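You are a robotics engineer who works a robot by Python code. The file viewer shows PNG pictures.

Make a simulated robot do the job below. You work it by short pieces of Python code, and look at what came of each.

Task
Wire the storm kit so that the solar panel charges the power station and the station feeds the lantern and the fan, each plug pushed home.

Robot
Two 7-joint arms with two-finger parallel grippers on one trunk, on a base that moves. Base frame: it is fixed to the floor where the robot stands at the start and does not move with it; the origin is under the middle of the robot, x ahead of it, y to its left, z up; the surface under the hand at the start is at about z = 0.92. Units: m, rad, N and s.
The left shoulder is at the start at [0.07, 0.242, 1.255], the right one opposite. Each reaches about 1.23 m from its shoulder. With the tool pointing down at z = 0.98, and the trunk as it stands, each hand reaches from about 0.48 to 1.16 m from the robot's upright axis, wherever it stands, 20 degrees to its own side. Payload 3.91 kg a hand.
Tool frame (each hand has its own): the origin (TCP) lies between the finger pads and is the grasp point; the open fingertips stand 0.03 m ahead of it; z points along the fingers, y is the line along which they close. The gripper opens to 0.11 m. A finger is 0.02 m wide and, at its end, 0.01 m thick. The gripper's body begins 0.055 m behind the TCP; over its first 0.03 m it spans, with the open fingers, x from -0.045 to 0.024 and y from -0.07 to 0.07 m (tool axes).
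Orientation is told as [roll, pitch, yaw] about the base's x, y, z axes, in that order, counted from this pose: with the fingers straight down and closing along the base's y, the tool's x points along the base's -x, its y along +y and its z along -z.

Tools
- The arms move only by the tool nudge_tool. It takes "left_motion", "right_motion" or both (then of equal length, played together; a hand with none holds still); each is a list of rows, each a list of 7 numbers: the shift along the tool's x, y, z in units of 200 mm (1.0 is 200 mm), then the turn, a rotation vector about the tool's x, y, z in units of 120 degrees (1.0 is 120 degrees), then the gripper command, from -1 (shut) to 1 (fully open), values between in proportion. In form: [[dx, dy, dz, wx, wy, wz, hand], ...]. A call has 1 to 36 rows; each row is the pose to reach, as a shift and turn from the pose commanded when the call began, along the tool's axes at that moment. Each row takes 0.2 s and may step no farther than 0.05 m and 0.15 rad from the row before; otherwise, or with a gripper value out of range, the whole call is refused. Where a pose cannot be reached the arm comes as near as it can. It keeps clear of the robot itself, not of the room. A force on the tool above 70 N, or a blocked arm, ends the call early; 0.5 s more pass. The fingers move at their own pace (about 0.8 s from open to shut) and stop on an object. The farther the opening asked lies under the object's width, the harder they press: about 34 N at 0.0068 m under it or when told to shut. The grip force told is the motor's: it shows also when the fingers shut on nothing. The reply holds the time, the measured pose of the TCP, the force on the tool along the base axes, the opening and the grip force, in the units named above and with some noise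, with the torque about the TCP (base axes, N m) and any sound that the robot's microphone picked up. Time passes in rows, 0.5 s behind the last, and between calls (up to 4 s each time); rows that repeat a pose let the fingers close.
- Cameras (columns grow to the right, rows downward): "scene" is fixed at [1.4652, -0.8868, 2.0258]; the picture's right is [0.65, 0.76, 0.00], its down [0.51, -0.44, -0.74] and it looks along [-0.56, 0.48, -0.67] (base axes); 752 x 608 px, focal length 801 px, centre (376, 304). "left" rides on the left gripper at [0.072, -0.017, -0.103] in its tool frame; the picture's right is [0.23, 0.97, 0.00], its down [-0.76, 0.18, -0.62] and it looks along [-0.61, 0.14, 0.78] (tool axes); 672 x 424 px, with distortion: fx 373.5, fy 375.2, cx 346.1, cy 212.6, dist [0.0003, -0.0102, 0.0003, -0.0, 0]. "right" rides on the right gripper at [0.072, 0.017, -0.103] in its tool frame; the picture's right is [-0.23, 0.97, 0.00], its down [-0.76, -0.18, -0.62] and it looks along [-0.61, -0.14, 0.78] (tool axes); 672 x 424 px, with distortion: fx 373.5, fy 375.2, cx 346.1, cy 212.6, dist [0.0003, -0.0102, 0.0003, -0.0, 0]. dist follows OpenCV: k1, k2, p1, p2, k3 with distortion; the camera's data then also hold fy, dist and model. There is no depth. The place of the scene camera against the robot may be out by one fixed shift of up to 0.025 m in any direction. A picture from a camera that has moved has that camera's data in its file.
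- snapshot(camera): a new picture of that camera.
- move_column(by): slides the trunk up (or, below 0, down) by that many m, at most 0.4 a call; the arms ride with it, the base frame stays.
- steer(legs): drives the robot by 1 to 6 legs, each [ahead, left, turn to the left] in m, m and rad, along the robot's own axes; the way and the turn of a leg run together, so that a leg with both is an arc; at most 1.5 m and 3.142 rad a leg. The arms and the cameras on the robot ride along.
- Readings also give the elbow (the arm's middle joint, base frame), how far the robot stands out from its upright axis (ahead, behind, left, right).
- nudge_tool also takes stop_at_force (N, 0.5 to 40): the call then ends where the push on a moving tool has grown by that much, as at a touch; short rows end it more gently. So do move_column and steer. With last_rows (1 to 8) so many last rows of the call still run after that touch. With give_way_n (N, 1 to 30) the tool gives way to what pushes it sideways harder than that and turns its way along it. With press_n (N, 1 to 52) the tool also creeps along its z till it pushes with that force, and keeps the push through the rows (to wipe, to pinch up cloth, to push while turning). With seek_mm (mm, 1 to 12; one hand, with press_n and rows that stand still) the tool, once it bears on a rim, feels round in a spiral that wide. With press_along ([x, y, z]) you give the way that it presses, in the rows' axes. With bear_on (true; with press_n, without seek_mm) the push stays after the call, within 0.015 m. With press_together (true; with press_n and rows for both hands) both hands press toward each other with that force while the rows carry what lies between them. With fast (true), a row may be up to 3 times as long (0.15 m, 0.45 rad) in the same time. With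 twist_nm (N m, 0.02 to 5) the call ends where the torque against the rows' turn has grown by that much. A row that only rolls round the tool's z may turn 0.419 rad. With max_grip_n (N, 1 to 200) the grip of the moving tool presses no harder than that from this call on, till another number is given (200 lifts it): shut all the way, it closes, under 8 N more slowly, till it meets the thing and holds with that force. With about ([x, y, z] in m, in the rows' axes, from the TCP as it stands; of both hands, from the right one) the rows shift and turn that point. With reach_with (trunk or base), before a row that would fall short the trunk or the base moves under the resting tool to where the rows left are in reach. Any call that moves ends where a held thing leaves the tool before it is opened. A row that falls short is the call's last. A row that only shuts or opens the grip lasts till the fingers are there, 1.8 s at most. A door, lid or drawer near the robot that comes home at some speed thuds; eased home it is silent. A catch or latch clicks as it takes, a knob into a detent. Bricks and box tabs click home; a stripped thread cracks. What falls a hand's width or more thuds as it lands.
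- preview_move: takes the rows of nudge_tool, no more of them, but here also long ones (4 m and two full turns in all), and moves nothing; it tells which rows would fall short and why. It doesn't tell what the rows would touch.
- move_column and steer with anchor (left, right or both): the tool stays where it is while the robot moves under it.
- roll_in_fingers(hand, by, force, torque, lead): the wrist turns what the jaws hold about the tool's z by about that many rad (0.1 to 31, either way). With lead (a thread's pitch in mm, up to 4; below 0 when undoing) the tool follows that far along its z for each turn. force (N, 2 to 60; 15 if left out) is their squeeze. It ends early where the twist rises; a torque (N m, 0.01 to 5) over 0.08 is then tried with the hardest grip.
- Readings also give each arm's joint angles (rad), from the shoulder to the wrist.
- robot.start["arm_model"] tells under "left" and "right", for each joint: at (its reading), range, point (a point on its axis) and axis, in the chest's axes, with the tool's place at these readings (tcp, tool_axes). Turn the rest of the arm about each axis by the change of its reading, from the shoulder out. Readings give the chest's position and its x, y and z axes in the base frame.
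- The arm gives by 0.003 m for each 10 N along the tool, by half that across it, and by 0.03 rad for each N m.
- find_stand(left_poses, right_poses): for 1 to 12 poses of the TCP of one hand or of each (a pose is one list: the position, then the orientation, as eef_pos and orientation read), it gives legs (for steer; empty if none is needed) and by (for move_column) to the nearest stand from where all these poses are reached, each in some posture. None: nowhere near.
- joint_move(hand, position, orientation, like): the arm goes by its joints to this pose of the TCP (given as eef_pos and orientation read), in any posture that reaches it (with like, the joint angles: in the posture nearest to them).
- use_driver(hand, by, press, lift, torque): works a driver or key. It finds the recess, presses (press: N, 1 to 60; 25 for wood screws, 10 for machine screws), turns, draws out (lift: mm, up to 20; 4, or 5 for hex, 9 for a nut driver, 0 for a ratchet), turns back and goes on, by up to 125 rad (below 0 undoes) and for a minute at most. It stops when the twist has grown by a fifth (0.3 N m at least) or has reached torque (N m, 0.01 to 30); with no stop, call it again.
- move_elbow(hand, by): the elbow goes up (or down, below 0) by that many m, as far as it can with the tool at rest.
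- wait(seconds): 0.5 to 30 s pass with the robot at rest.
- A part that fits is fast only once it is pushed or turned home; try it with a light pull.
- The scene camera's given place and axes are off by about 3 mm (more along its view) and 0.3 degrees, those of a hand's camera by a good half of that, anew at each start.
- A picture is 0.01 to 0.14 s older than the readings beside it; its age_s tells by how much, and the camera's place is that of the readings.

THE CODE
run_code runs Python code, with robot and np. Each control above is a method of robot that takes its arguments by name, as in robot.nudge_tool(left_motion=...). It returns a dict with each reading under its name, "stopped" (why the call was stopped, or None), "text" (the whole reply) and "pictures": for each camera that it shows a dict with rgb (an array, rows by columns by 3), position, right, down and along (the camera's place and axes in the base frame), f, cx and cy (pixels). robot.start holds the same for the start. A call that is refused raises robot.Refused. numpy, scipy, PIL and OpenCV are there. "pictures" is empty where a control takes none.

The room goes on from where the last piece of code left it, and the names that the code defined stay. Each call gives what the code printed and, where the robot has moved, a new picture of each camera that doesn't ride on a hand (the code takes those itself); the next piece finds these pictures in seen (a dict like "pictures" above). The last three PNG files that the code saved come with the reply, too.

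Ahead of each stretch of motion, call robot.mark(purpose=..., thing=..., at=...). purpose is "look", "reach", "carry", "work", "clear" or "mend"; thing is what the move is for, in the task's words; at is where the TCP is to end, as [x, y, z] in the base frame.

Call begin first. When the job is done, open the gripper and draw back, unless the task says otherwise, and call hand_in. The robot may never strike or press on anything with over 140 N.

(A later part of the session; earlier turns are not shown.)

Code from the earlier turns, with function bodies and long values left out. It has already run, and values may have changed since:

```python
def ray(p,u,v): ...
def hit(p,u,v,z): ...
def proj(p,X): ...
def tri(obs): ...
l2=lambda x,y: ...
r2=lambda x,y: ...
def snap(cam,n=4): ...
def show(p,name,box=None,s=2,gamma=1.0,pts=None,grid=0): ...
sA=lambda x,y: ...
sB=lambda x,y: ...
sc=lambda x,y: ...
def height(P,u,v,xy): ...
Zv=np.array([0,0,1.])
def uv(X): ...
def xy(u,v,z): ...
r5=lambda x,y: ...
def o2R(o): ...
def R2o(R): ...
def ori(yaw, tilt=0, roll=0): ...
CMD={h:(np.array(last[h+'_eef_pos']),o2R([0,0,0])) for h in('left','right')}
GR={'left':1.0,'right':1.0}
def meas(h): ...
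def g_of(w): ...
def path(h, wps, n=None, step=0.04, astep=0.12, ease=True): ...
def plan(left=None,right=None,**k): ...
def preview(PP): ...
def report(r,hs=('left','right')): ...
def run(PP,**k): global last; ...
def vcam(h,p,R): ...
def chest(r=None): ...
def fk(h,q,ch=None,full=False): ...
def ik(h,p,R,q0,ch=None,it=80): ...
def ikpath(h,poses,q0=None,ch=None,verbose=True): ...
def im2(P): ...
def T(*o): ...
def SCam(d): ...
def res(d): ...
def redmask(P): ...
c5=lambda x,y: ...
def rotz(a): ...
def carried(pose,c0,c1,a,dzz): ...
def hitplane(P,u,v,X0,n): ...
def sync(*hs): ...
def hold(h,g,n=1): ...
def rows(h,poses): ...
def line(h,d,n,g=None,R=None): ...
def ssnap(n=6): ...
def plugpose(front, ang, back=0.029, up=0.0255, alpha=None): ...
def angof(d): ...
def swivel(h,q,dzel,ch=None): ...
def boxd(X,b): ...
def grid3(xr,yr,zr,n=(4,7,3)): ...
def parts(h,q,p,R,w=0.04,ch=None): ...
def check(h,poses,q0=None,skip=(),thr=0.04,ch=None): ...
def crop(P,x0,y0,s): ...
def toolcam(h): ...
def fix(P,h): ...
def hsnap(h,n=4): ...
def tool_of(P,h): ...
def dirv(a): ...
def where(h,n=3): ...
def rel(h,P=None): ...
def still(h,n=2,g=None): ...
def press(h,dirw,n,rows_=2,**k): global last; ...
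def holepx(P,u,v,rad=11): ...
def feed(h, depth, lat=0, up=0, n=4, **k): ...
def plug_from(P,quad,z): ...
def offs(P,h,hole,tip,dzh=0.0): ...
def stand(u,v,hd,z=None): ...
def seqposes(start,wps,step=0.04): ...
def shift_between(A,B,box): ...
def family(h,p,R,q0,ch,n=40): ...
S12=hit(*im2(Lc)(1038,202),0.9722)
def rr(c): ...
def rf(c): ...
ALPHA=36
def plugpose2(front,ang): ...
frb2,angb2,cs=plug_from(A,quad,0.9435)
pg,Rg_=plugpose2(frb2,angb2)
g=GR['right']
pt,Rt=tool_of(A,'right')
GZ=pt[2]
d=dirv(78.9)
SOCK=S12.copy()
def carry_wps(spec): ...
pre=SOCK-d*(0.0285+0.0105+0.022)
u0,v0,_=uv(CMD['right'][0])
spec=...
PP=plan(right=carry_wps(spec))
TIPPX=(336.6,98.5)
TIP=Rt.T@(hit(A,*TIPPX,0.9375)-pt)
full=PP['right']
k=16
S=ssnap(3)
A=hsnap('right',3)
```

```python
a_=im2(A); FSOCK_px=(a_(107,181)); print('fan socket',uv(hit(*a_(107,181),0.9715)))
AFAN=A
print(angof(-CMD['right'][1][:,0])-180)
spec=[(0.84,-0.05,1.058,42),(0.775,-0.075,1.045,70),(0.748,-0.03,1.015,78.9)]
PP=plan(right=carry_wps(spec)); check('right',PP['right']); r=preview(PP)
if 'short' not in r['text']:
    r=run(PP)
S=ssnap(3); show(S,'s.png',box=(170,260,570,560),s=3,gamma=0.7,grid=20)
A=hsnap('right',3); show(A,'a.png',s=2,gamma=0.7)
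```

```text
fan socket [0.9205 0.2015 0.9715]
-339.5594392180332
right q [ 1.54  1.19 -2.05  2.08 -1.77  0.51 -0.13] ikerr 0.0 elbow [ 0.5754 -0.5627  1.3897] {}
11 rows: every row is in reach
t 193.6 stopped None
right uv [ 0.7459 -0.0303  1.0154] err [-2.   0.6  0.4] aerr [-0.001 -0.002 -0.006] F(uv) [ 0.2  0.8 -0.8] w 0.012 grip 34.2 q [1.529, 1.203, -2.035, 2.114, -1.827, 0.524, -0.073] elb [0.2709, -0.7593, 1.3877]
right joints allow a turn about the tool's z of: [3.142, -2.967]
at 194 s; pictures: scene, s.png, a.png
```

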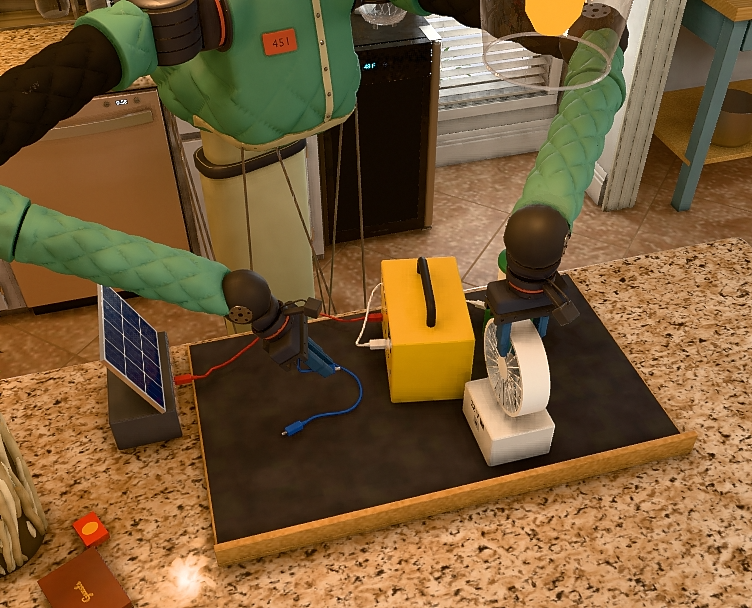

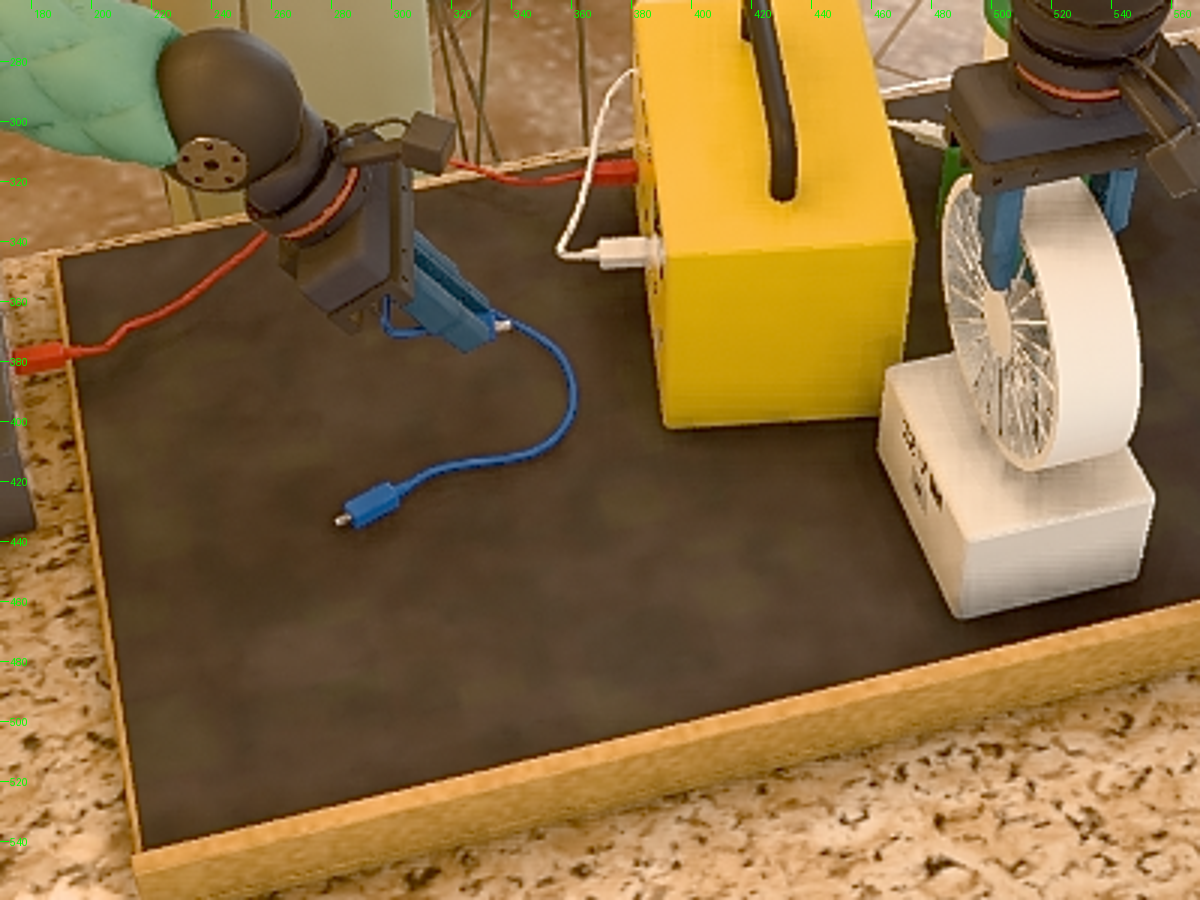

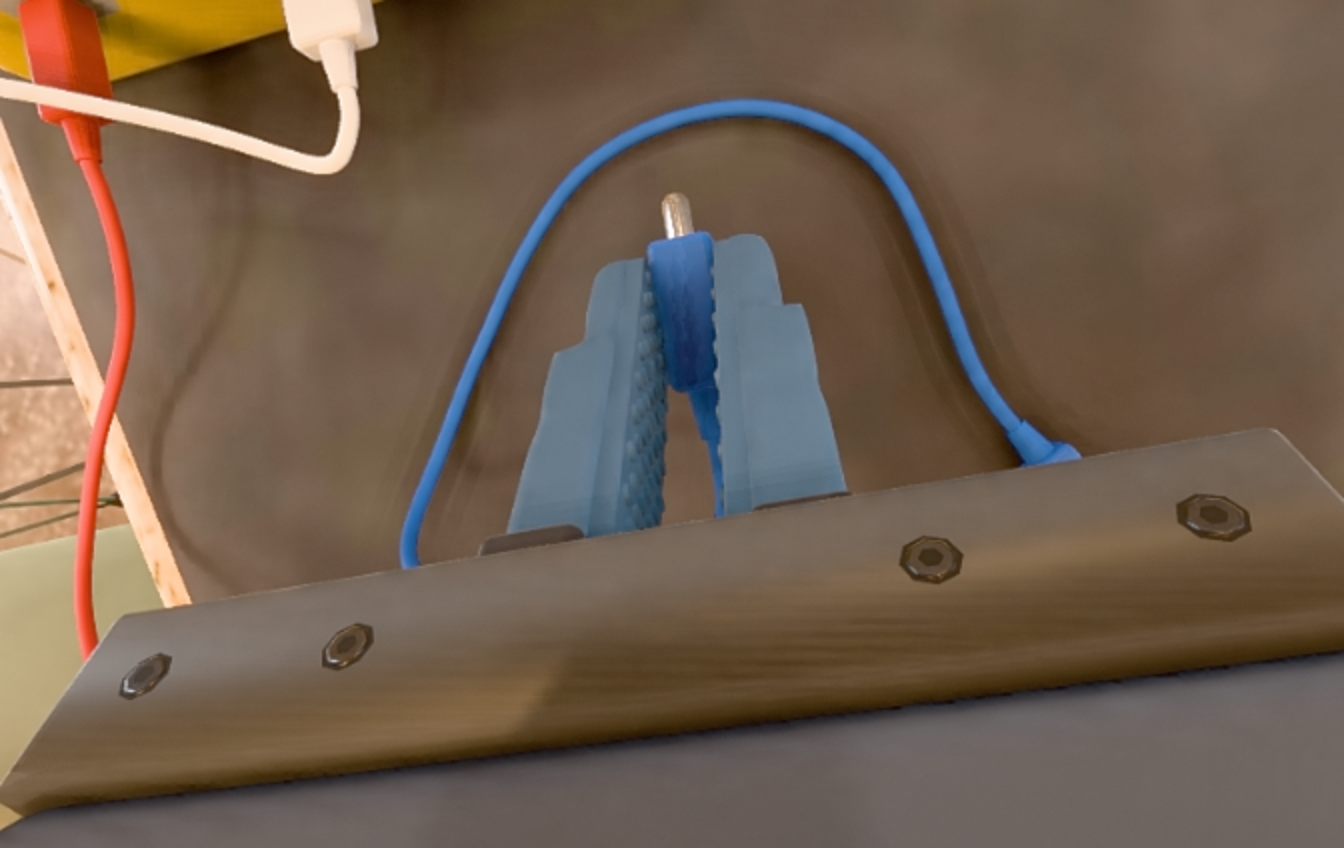

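```python
pre=SOCK-d*0.022-ori(78.9+180,-ALPHA)@TIP; pre[2]=GZ+0.034
RI=ori(78.9+180,-ALPHA)
PP=plan(right=[(pre-d*0.025+Zv*0.003,RI,-1),(pre,RI,-1)],n=5); check('right',PP['right'])
r=run(PP)
A1=hsnap('right',5); show(A1,'a.png',box=(250,0,430,160),s=6,gamma=0.9,grid=10); print(uv(tool_of(A1,'right')[0]))
S=ssnap(4); show(S,'s.png',box=(300,310,420,410),s=8,gamma=0.8,grid=10)
```

```text
right q [ 1.48  1.06 -2.02  2.03 -1.88  0.5   0.03] ikerr 0.0001 elbow [ 0.621  -0.5083  1.3731] {('fing', 'station'): (0.035, 4)}
t 195.5 stopped None
right uv [0.755  0.0341 0.9954] err [-1.3  0.3 -0.1] aerr [-0.001 -0.002 -0.006] F(uv) [-0.  -0.2 -0.3] w 0.012 grip 33.9 q [1.485, 1.065, -2.009, 2.056, -1.939, 0.515, 0.091] elb [0.3386, -0.7262, 1.3706]
right joints allow a turn about the tool's z of: [3.142, -3.491]
[0.7563 0.0354 0.9961]
at 196 s; pictures: scene, a.png, s.png
```

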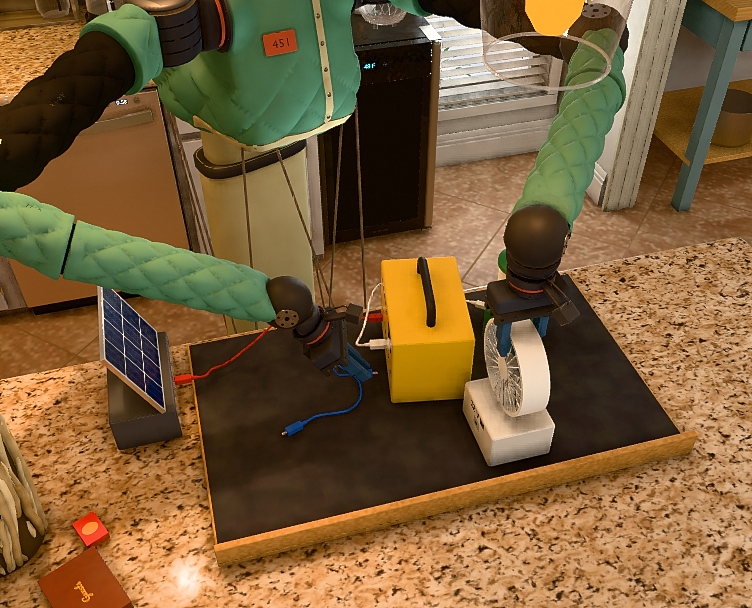

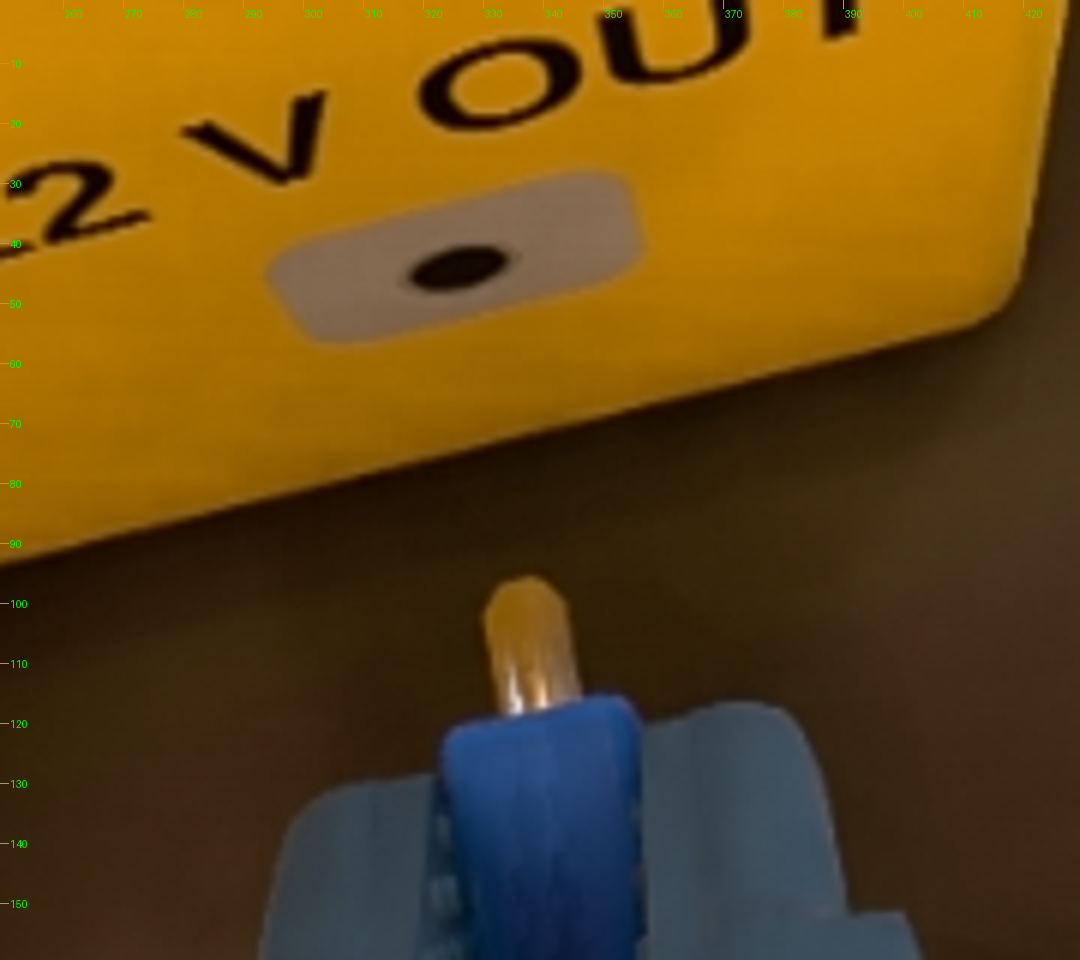

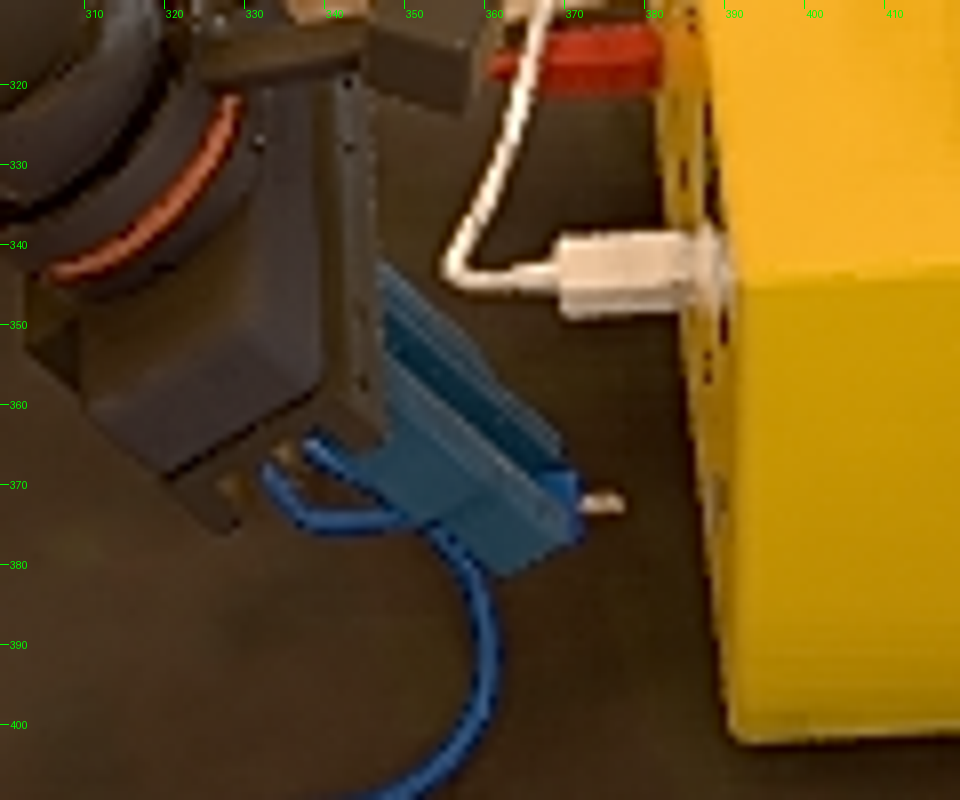

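```python
c=crop(A1,250,0,6); H1=c(458,269)[1:]
gap,lat=offs(A1,'right',H1,TIPPX)
print('hole at .9715',uv(hit(A1,*H1,0.9715)),'foot ang',angof(hit(*c(950,331),0.9335)-hit(*c(0,566),0.9335)))
CMD['right']=(CMD['right'][0],RI)
robot.mark(purpose='work',thing='blue plug into station 12 V OUT',at=[float(x) for x in CMD['right'][0]+d*(gap+0.011)])
r=feed('right',gap-0.004,lat=lat,n=3)
A2=hsnap('right',5); show(A2,'a.png',box=(290,50,390,140),s=10,gamma=0.9,grid=10); print(uv(tool_of(A2,'right')[0]))
S=ssnap(4); show(S,'s.png',box=(350,350,410,400),s=16,gamma=0.8,grid=10)
```

```text
gap 21.8 lat(y) -0.3 mm
hole at .9715 [0.7683 0.0934 0.9715] foot ang -11.063173416898717
t 196.6 stopped None
right uv [0.7602 0.0517 0.9947] err [ 0.6 -0.5 -0.8] aerr [-0.002 -0.002 -0.008] F(uv) [0.3 0.3 0.4] w 0.012 grip 33.9 q [1.494, 1.028, -2.018, 2.04, -1.953, 0.511, 0.127] elb [0.3582, -0.7182, 1.3748]
right joints allow a turn about the tool's z of: [2.967, -3.491]
axial -0.3 side(y) 0.3 up 0.4
[0.7595 0.053  0.9946]
at 197 s; pictures: scene, a.png, s.png
```

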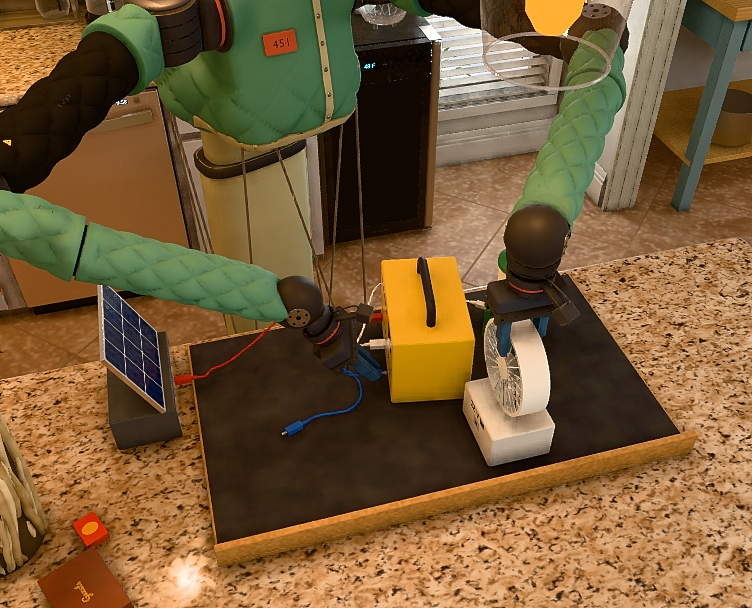

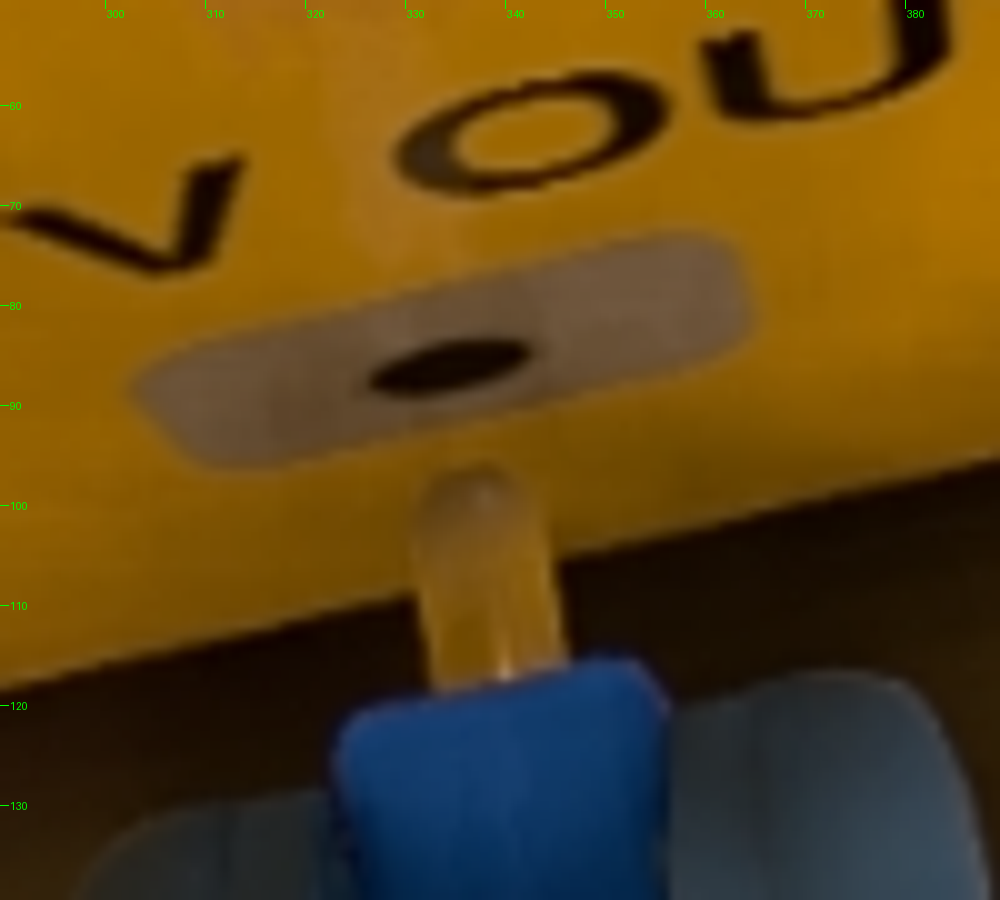

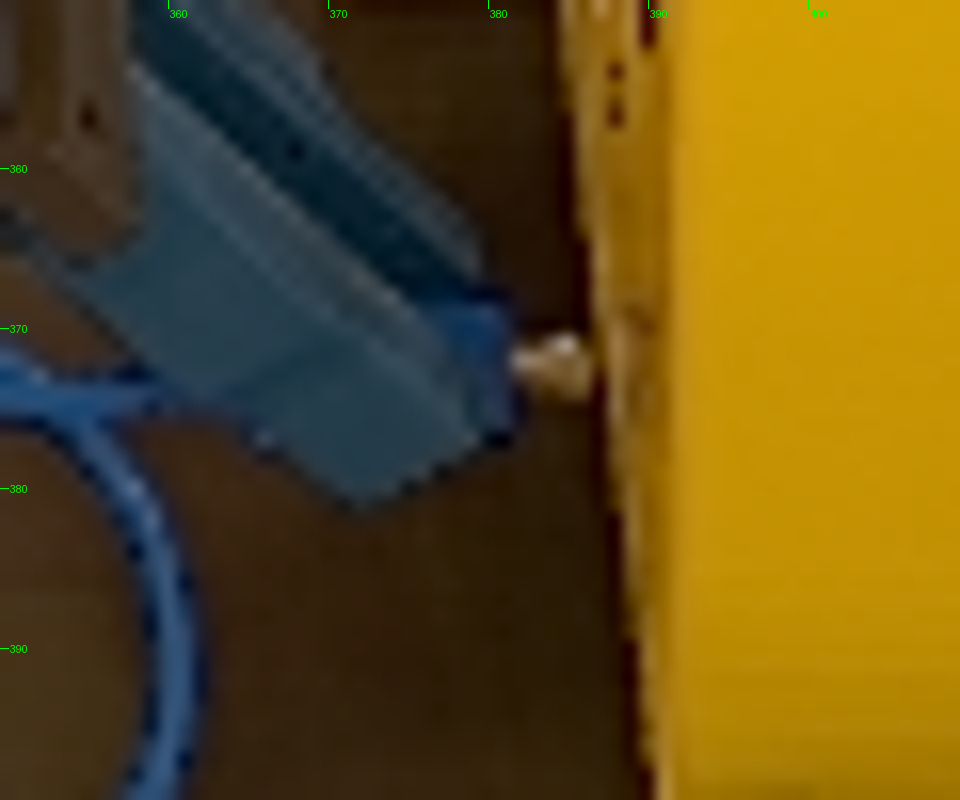

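```python
c=crop(A2,290,50,10); H2=c(449,367)[1:]
gap,lat=offs(A2,'right',H2,TIPPX)
r=feed('right',gap+0.004,lat=lat,up=0.0003,n=3,stop_at_force=10)
A3=hsnap('right',3); show(A3,'a.png',box=(290,60,390,150),s=10,gamma=0.9,grid=10); print(uv(tool_of(A3,'right')[0]))
```

```text
gap 4.9 lat(y) 0.0 mm
t 197.8 stopped stopped in row 3 (right hand): the force on the tool changed by as much as was asked; the commanded pose now lies on the row's line, as far along as the tool got
right uv [0.7601 0.0556 0.9968] err [0. 0. 0.] aerr [0. 0. 0.] F(uv) [0.3 0.6 0.8] w 0.012 grip 33.6 q [1.492, 1.023, -2.011, 2.039, -1.955, 0.515, 0.133] elb [0.3574, -0.7155, 1.3708]
right joints allow a turn about the tool's z of: [2.967, -3.491] | stopped in row 3 (right hand): the force on the tool changed by as much as was asked; the commanded pose now lies on the row's line, as far along as the tool got
axial -0.6 side(y) 0.2 up 0.8
[0.7599 0.0552 0.9954]
at 198 s; pictures: scene, a.png
```

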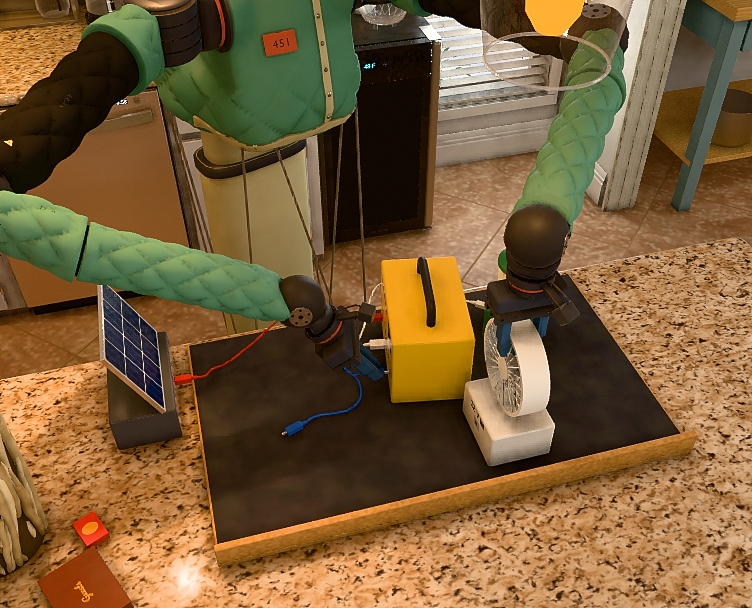

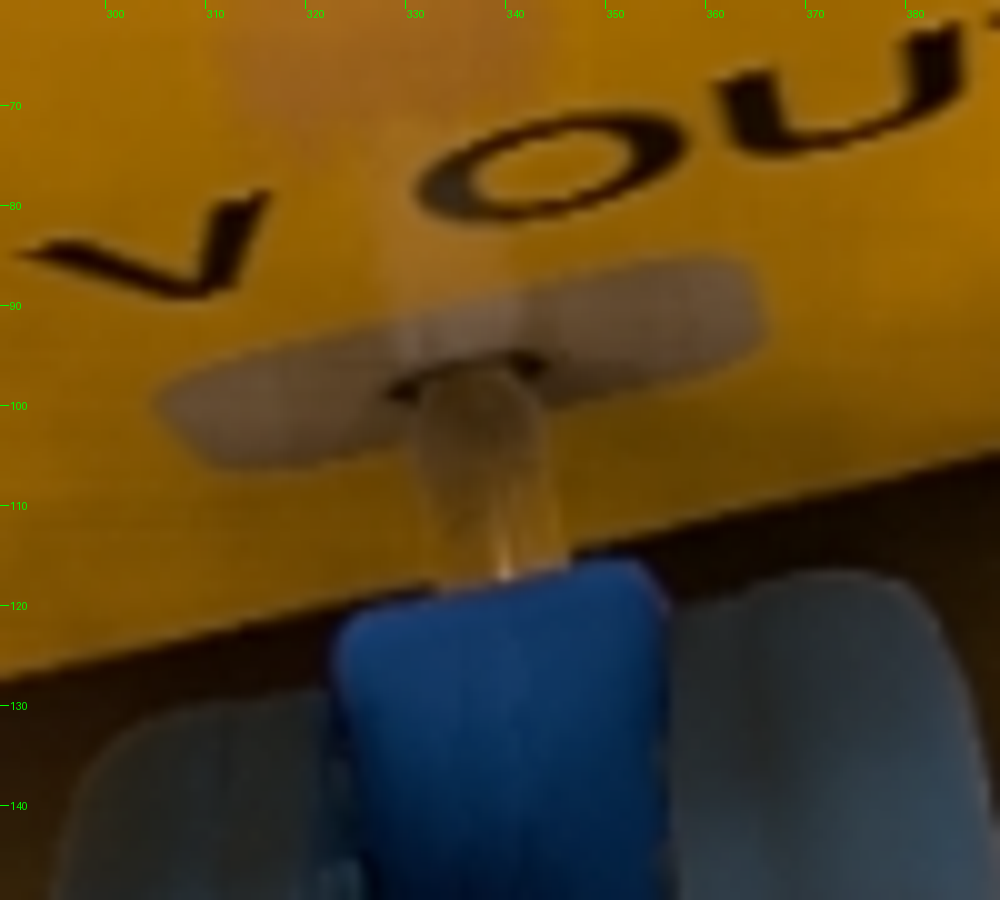

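```python
A3=hsnap('right',16)
def enh(P,box,s,name,ch=2,lo=None,hi=None):
    a=np.array(P['rgb'],float)[box[1]:box[3],box[0]:box[2],ch]
    lo=np.percentile(a,1) if lo is None else lo; hi=np.percentile(a,90) if hi is None else hi
    Q=dict(P); f=np.clip((np.array(P['rgb'],float)[:,:,ch]-lo)/(hi-lo),0,1)*255; Q['rgb']=np.dstack([f]*3)
    show(Q,name,box=box,s=s,grid=10)
enh(A3,(290,20,390,140),9,'a.png',2,0,70)
show(A3,'b.png',box=(315,80,360,125),s=22,grid=5,gamma=0.8)
S=ssnap(16); show(S,'s.png',box=(372,355,402,390),s=28,gamma=1.0,grid=5)
```

```text
at 198 s; pictures: a.png, b.png, s.png
```

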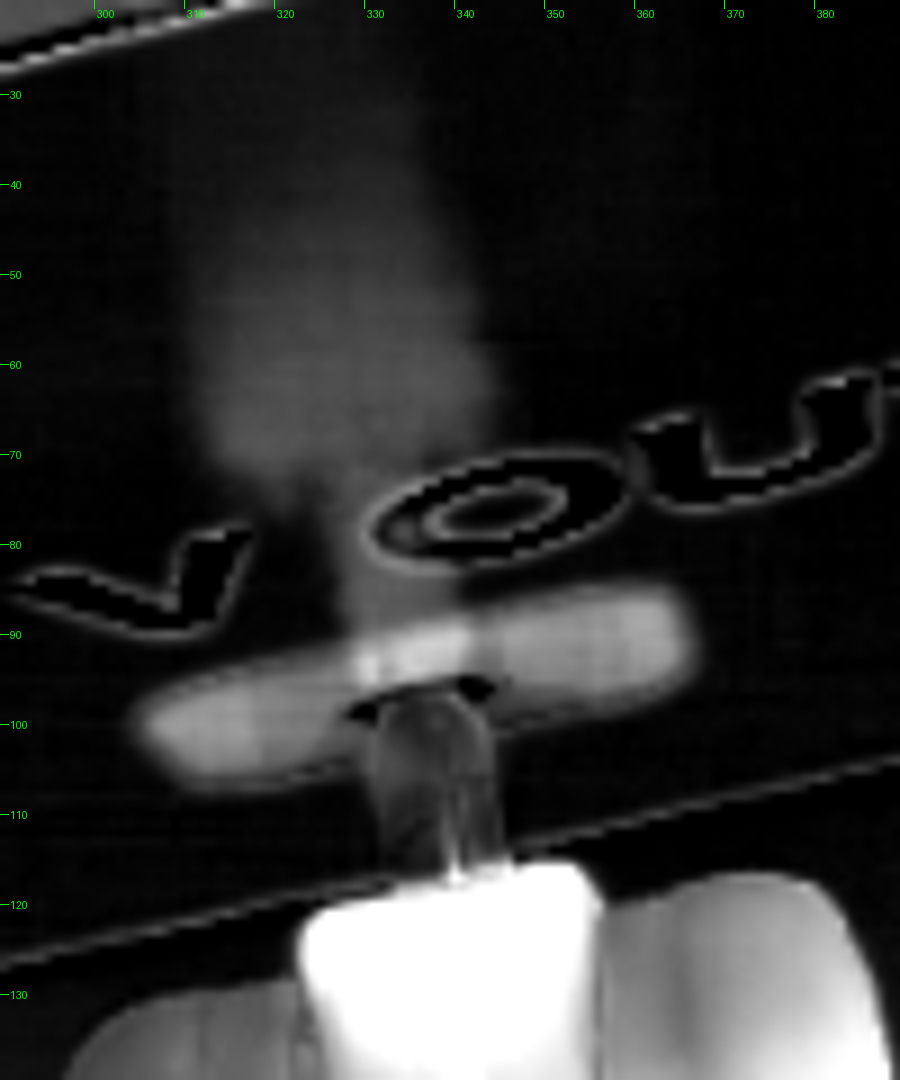

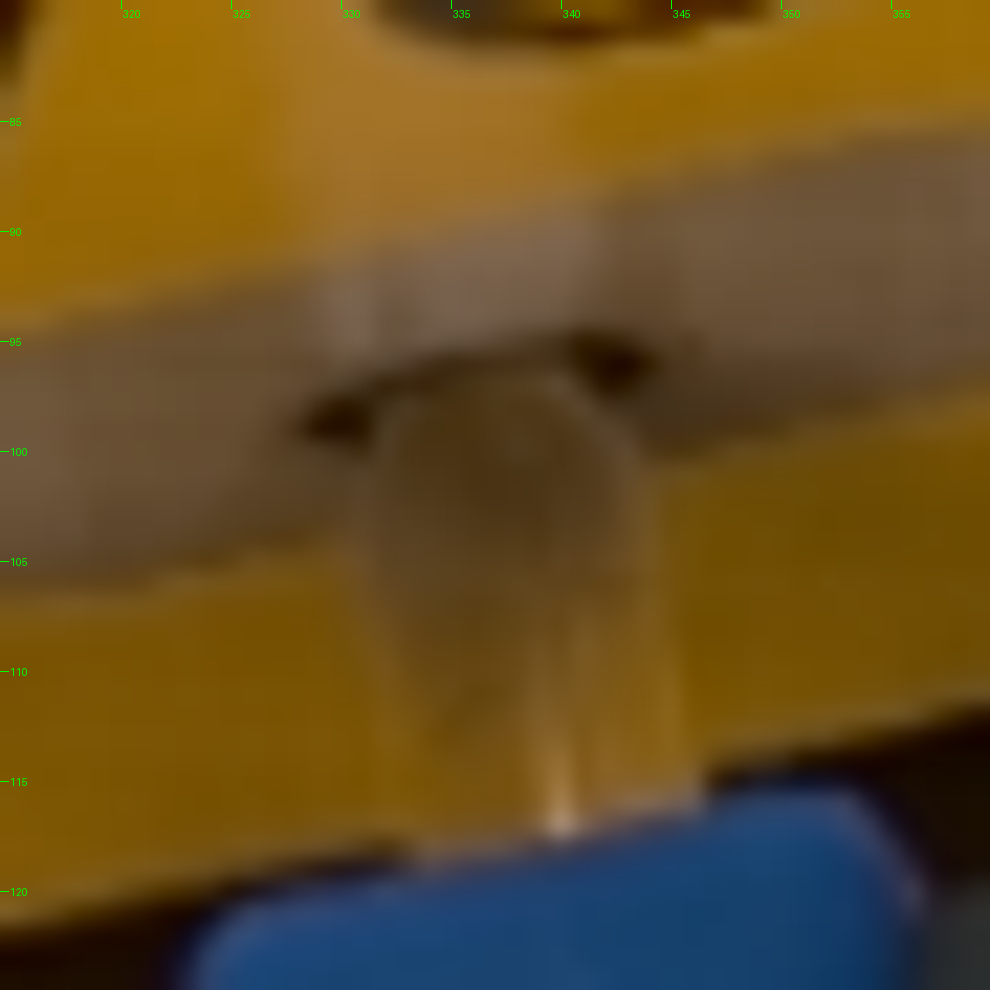

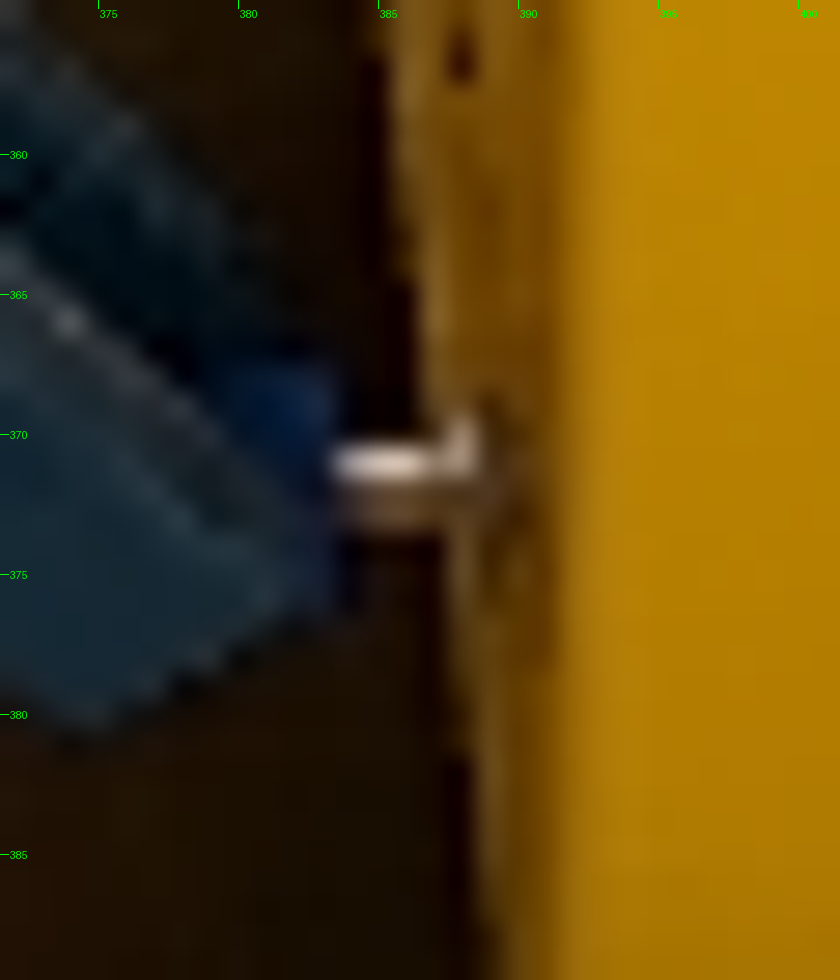

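```python
ps=np.array([tool_of(hsnap('right',1),'right')[0] for _ in range(12)]); pm=ps.mean(0); print(uv(pm),ps.std(0),'GZ',GZ, 'tip z',(pm+RI@TIP)[2])
CMD['right']=(pm,RI)
p0=pm.copy(); dz=GZ+0.0335-pm[2]; print('dz',dz)
seq=[(p0+Zv*dz+d*x,RI,-1) for x in (0.0,0.001,0.002,0.003,0.003,0.003)]
r=run({'right':seq}); F=np.array(r['right_force']); print('axial %.1f side %.1f up %.1f'%(-F@d,F@RI[:,1],F[2]), np.round(r['right_torque'],3) if 'right_torque' in r else '')
A4=hsnap('right',6); show(A4,'b.png',box=(315,80,360,125),s=22,grid=5,gamma=0.8); print(uv(tool_of(A4,'right')[0]))
```

```text
[0.7599 0.0552 0.9954] [0. 0. 0.] GZ 0.9614843680964156 tip z 0.9716995952188239
dz -0.00045824479689438036
t 199.0 stopped None
right uv [0.7611 0.0573 0.9946] err [ 0.2 -1.  -0.4] aerr [ 0.001 -0.004 -0.007] F(uv) [-0.1 -2.2  4. ] w 0.012 grip 34.3 q [1.491, 1.019, -2.009, 2.035, -1.955, 0.515, 0.134] elb [0.3587, -0.7153, 1.3727]
right joints allow a turn about the tool's z of: [2.967, -3.491]
axial 2.2 side 0.4 up 4.0 
[0.7594 0.057  0.9944]
at 199 s; pictures: scene, b.png
```

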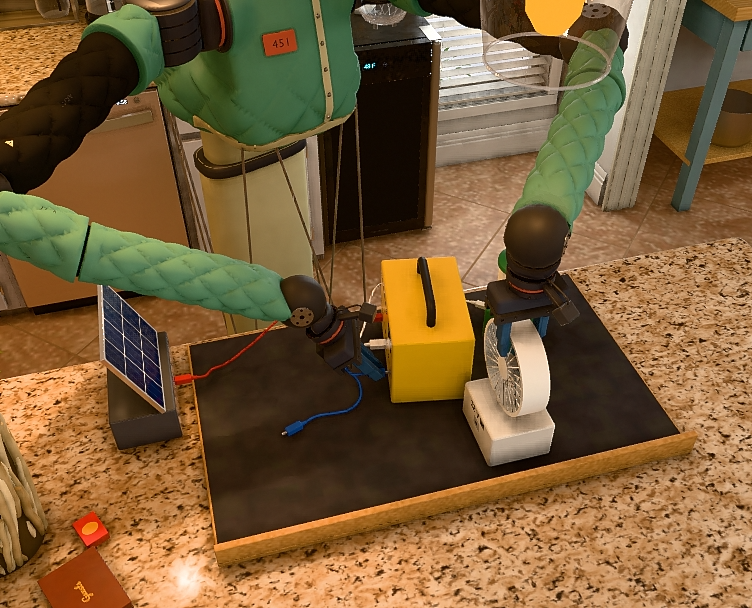

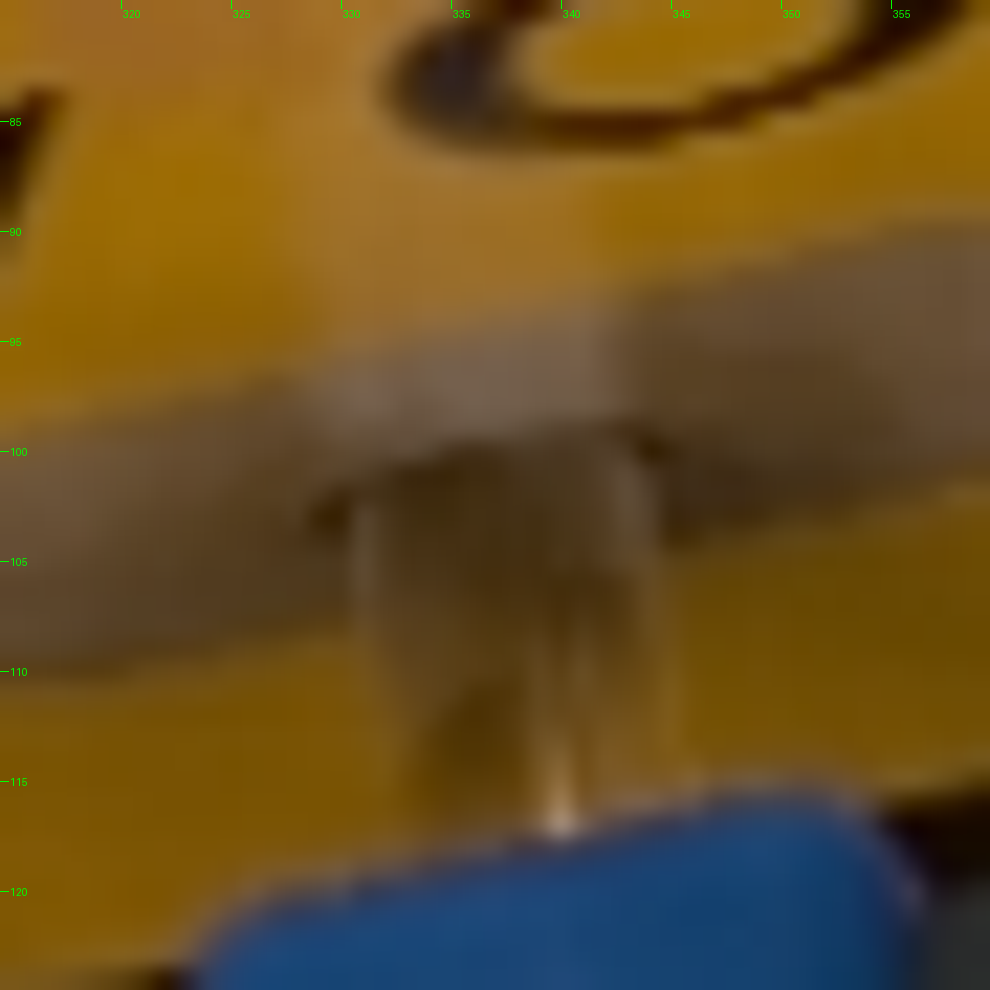

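```python
r=feed('right',0.0105,up=0.0008,n=5)
A4=hsnap('right',4); show(A4,'b.png',box=(290,70,390,160),s=10,grid=10,gamma=0.8); print(uv(tool_of(A4,'right')[0]))
```

```text
t 200.5 stopped None
right uv [0.7628 0.0642 0.9967] err [-1.6 -3.9  0.9] aerr [-0.005  0.001 -0.008] F(uv) [ -0.5 -10.    1.6] w 0.0119 grip 33.6 q [1.489, 1.004, -2.0, 2.03, -1.962, 0.531, 0.152] elb [0.3689, -0.7089, 1.371]
right joints allow a turn about the tool's z of: [2.967, -3.665] | heard: snap
axial 9.9 side(y) 1.4 up 1.6
[0.7618 0.0659 0.9959]
at 201 s; pictures: scene, b.png
```

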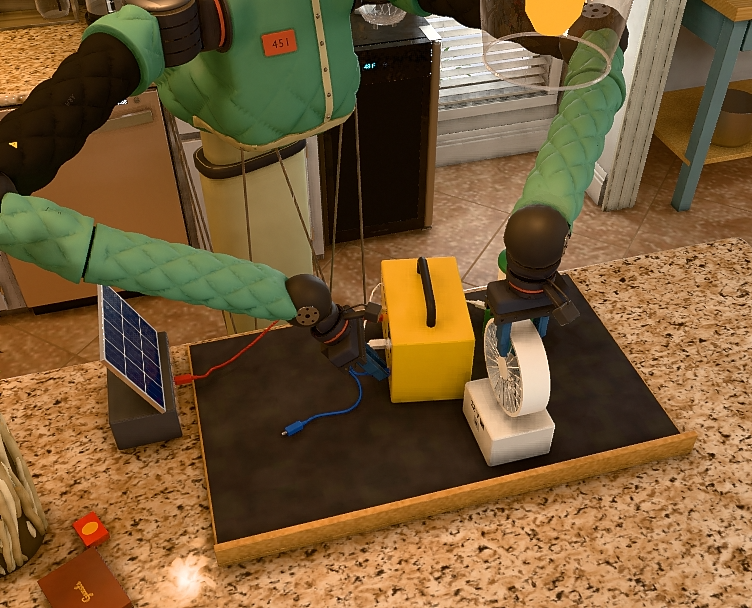

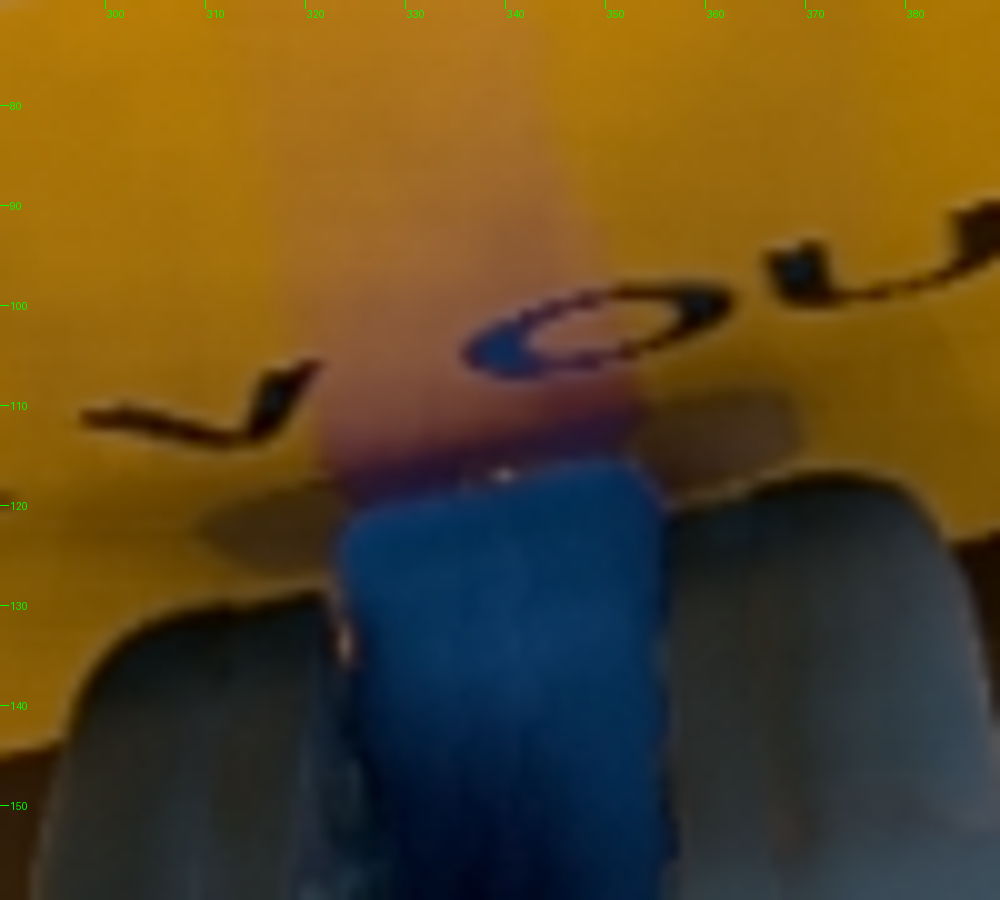

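```python
r=feed('right',0.0015,n=1)
A5=hsnap('right',4); show(A5,'b.png',box=(290,70,390,160),s=10,grid=10,gamma=0.8); print(uv(tool_of(A5,'right')[0]))
```

```text
t 201.2 stopped None
right uv [0.763  0.0647 0.9968] err [-2.1 -4.8  1. ] aerr [-0.009  0.002 -0.01 ] F(uv) [ -1.6 -13.8   1.8] w 0.0119 grip 33.9 q [1.489, 1.002, -2.0, 2.028, -1.96, 0.532, 0.152] elb [0.3704, -0.7098, 1.3699]
right joints allow a turn about the tool's z of: [2.967, -3.665]
axial 13.8 side(y) 1.1 up 1.8
[0.7626 0.0655 0.9955]
at 201 s; pictures: scene, b.png
```

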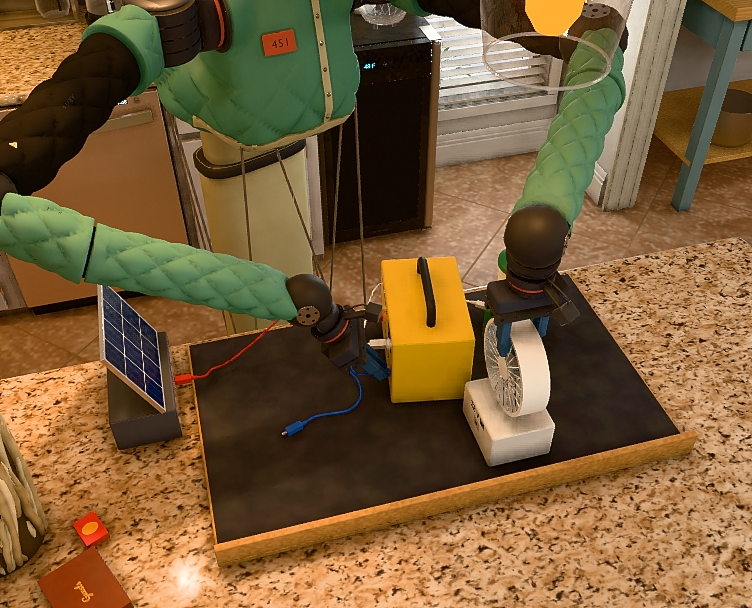

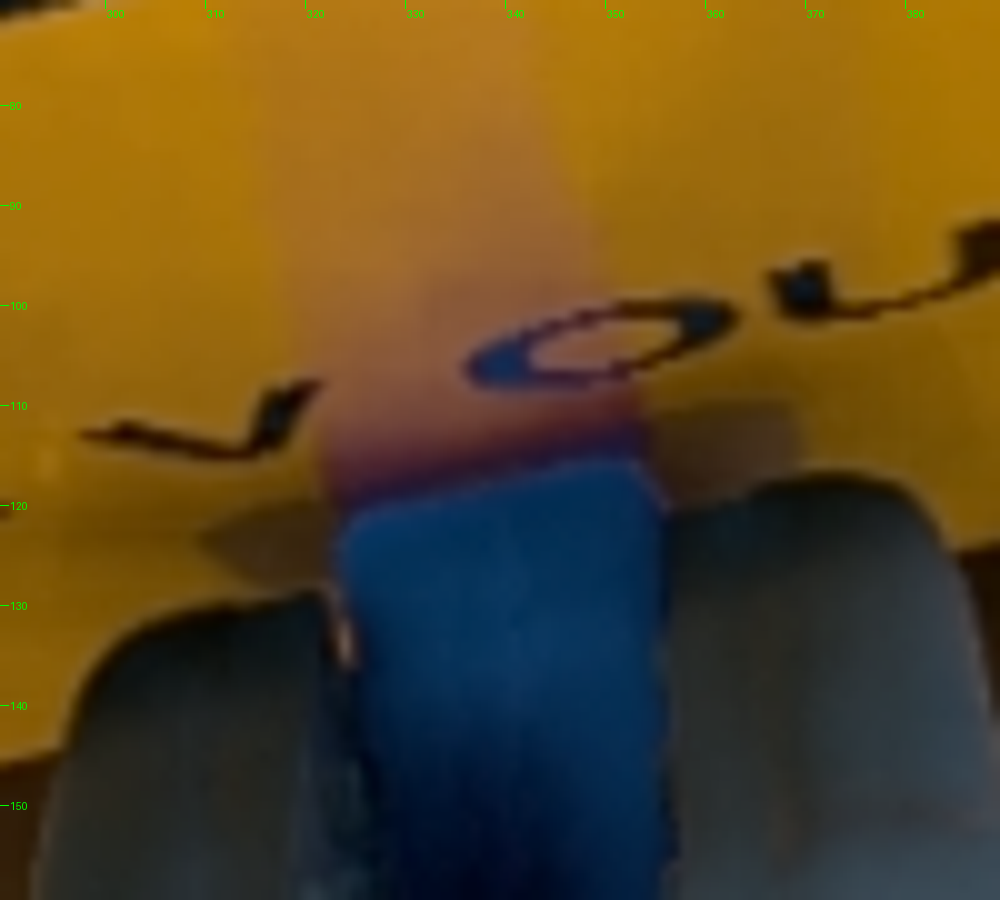

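```python
r=feed('right',-0.0058,n=2)
A6=hsnap('right',4); show(A6,'b.png',box=(290,70,390,160),s=10,grid=10,gamma=0.8); print(uv(tool_of(A6,'right')[0]))
print(shift_between(A5,A6,(355,90,385,112)),shift_between(A4,A5,(355,90,385,112)))
S=ssnap(6); show(S,'s.png',box=(260,330,400,460),s=8,gamma=0.7,grid=10)
```

```text
t 202.1 stopped None
right uv [0.763  0.0645 0.9965] err [ 1.3 -0.3  0.7] aerr [-0.001 -0.003 -0.008] F(uv) [ 1.  -0.1  1.4] w 0.0119 grip 34.0 q [1.485, 1.007, -1.998, 2.03, -1.958, 0.522, 0.143] elb [0.3667, -0.7117, 1.3724]
right joints allow a turn about the tool's z of: [2.967, -3.491]
axial -0.1 side(y) 1.0 up 1.4
[0.7624 0.0657 0.9951]
(array([-0.1667, -0.3333]), 0.98) (array([0.1667, 1.5   ]), 0.98)
at 202 s; pictures: scene, b.png, s.png
```

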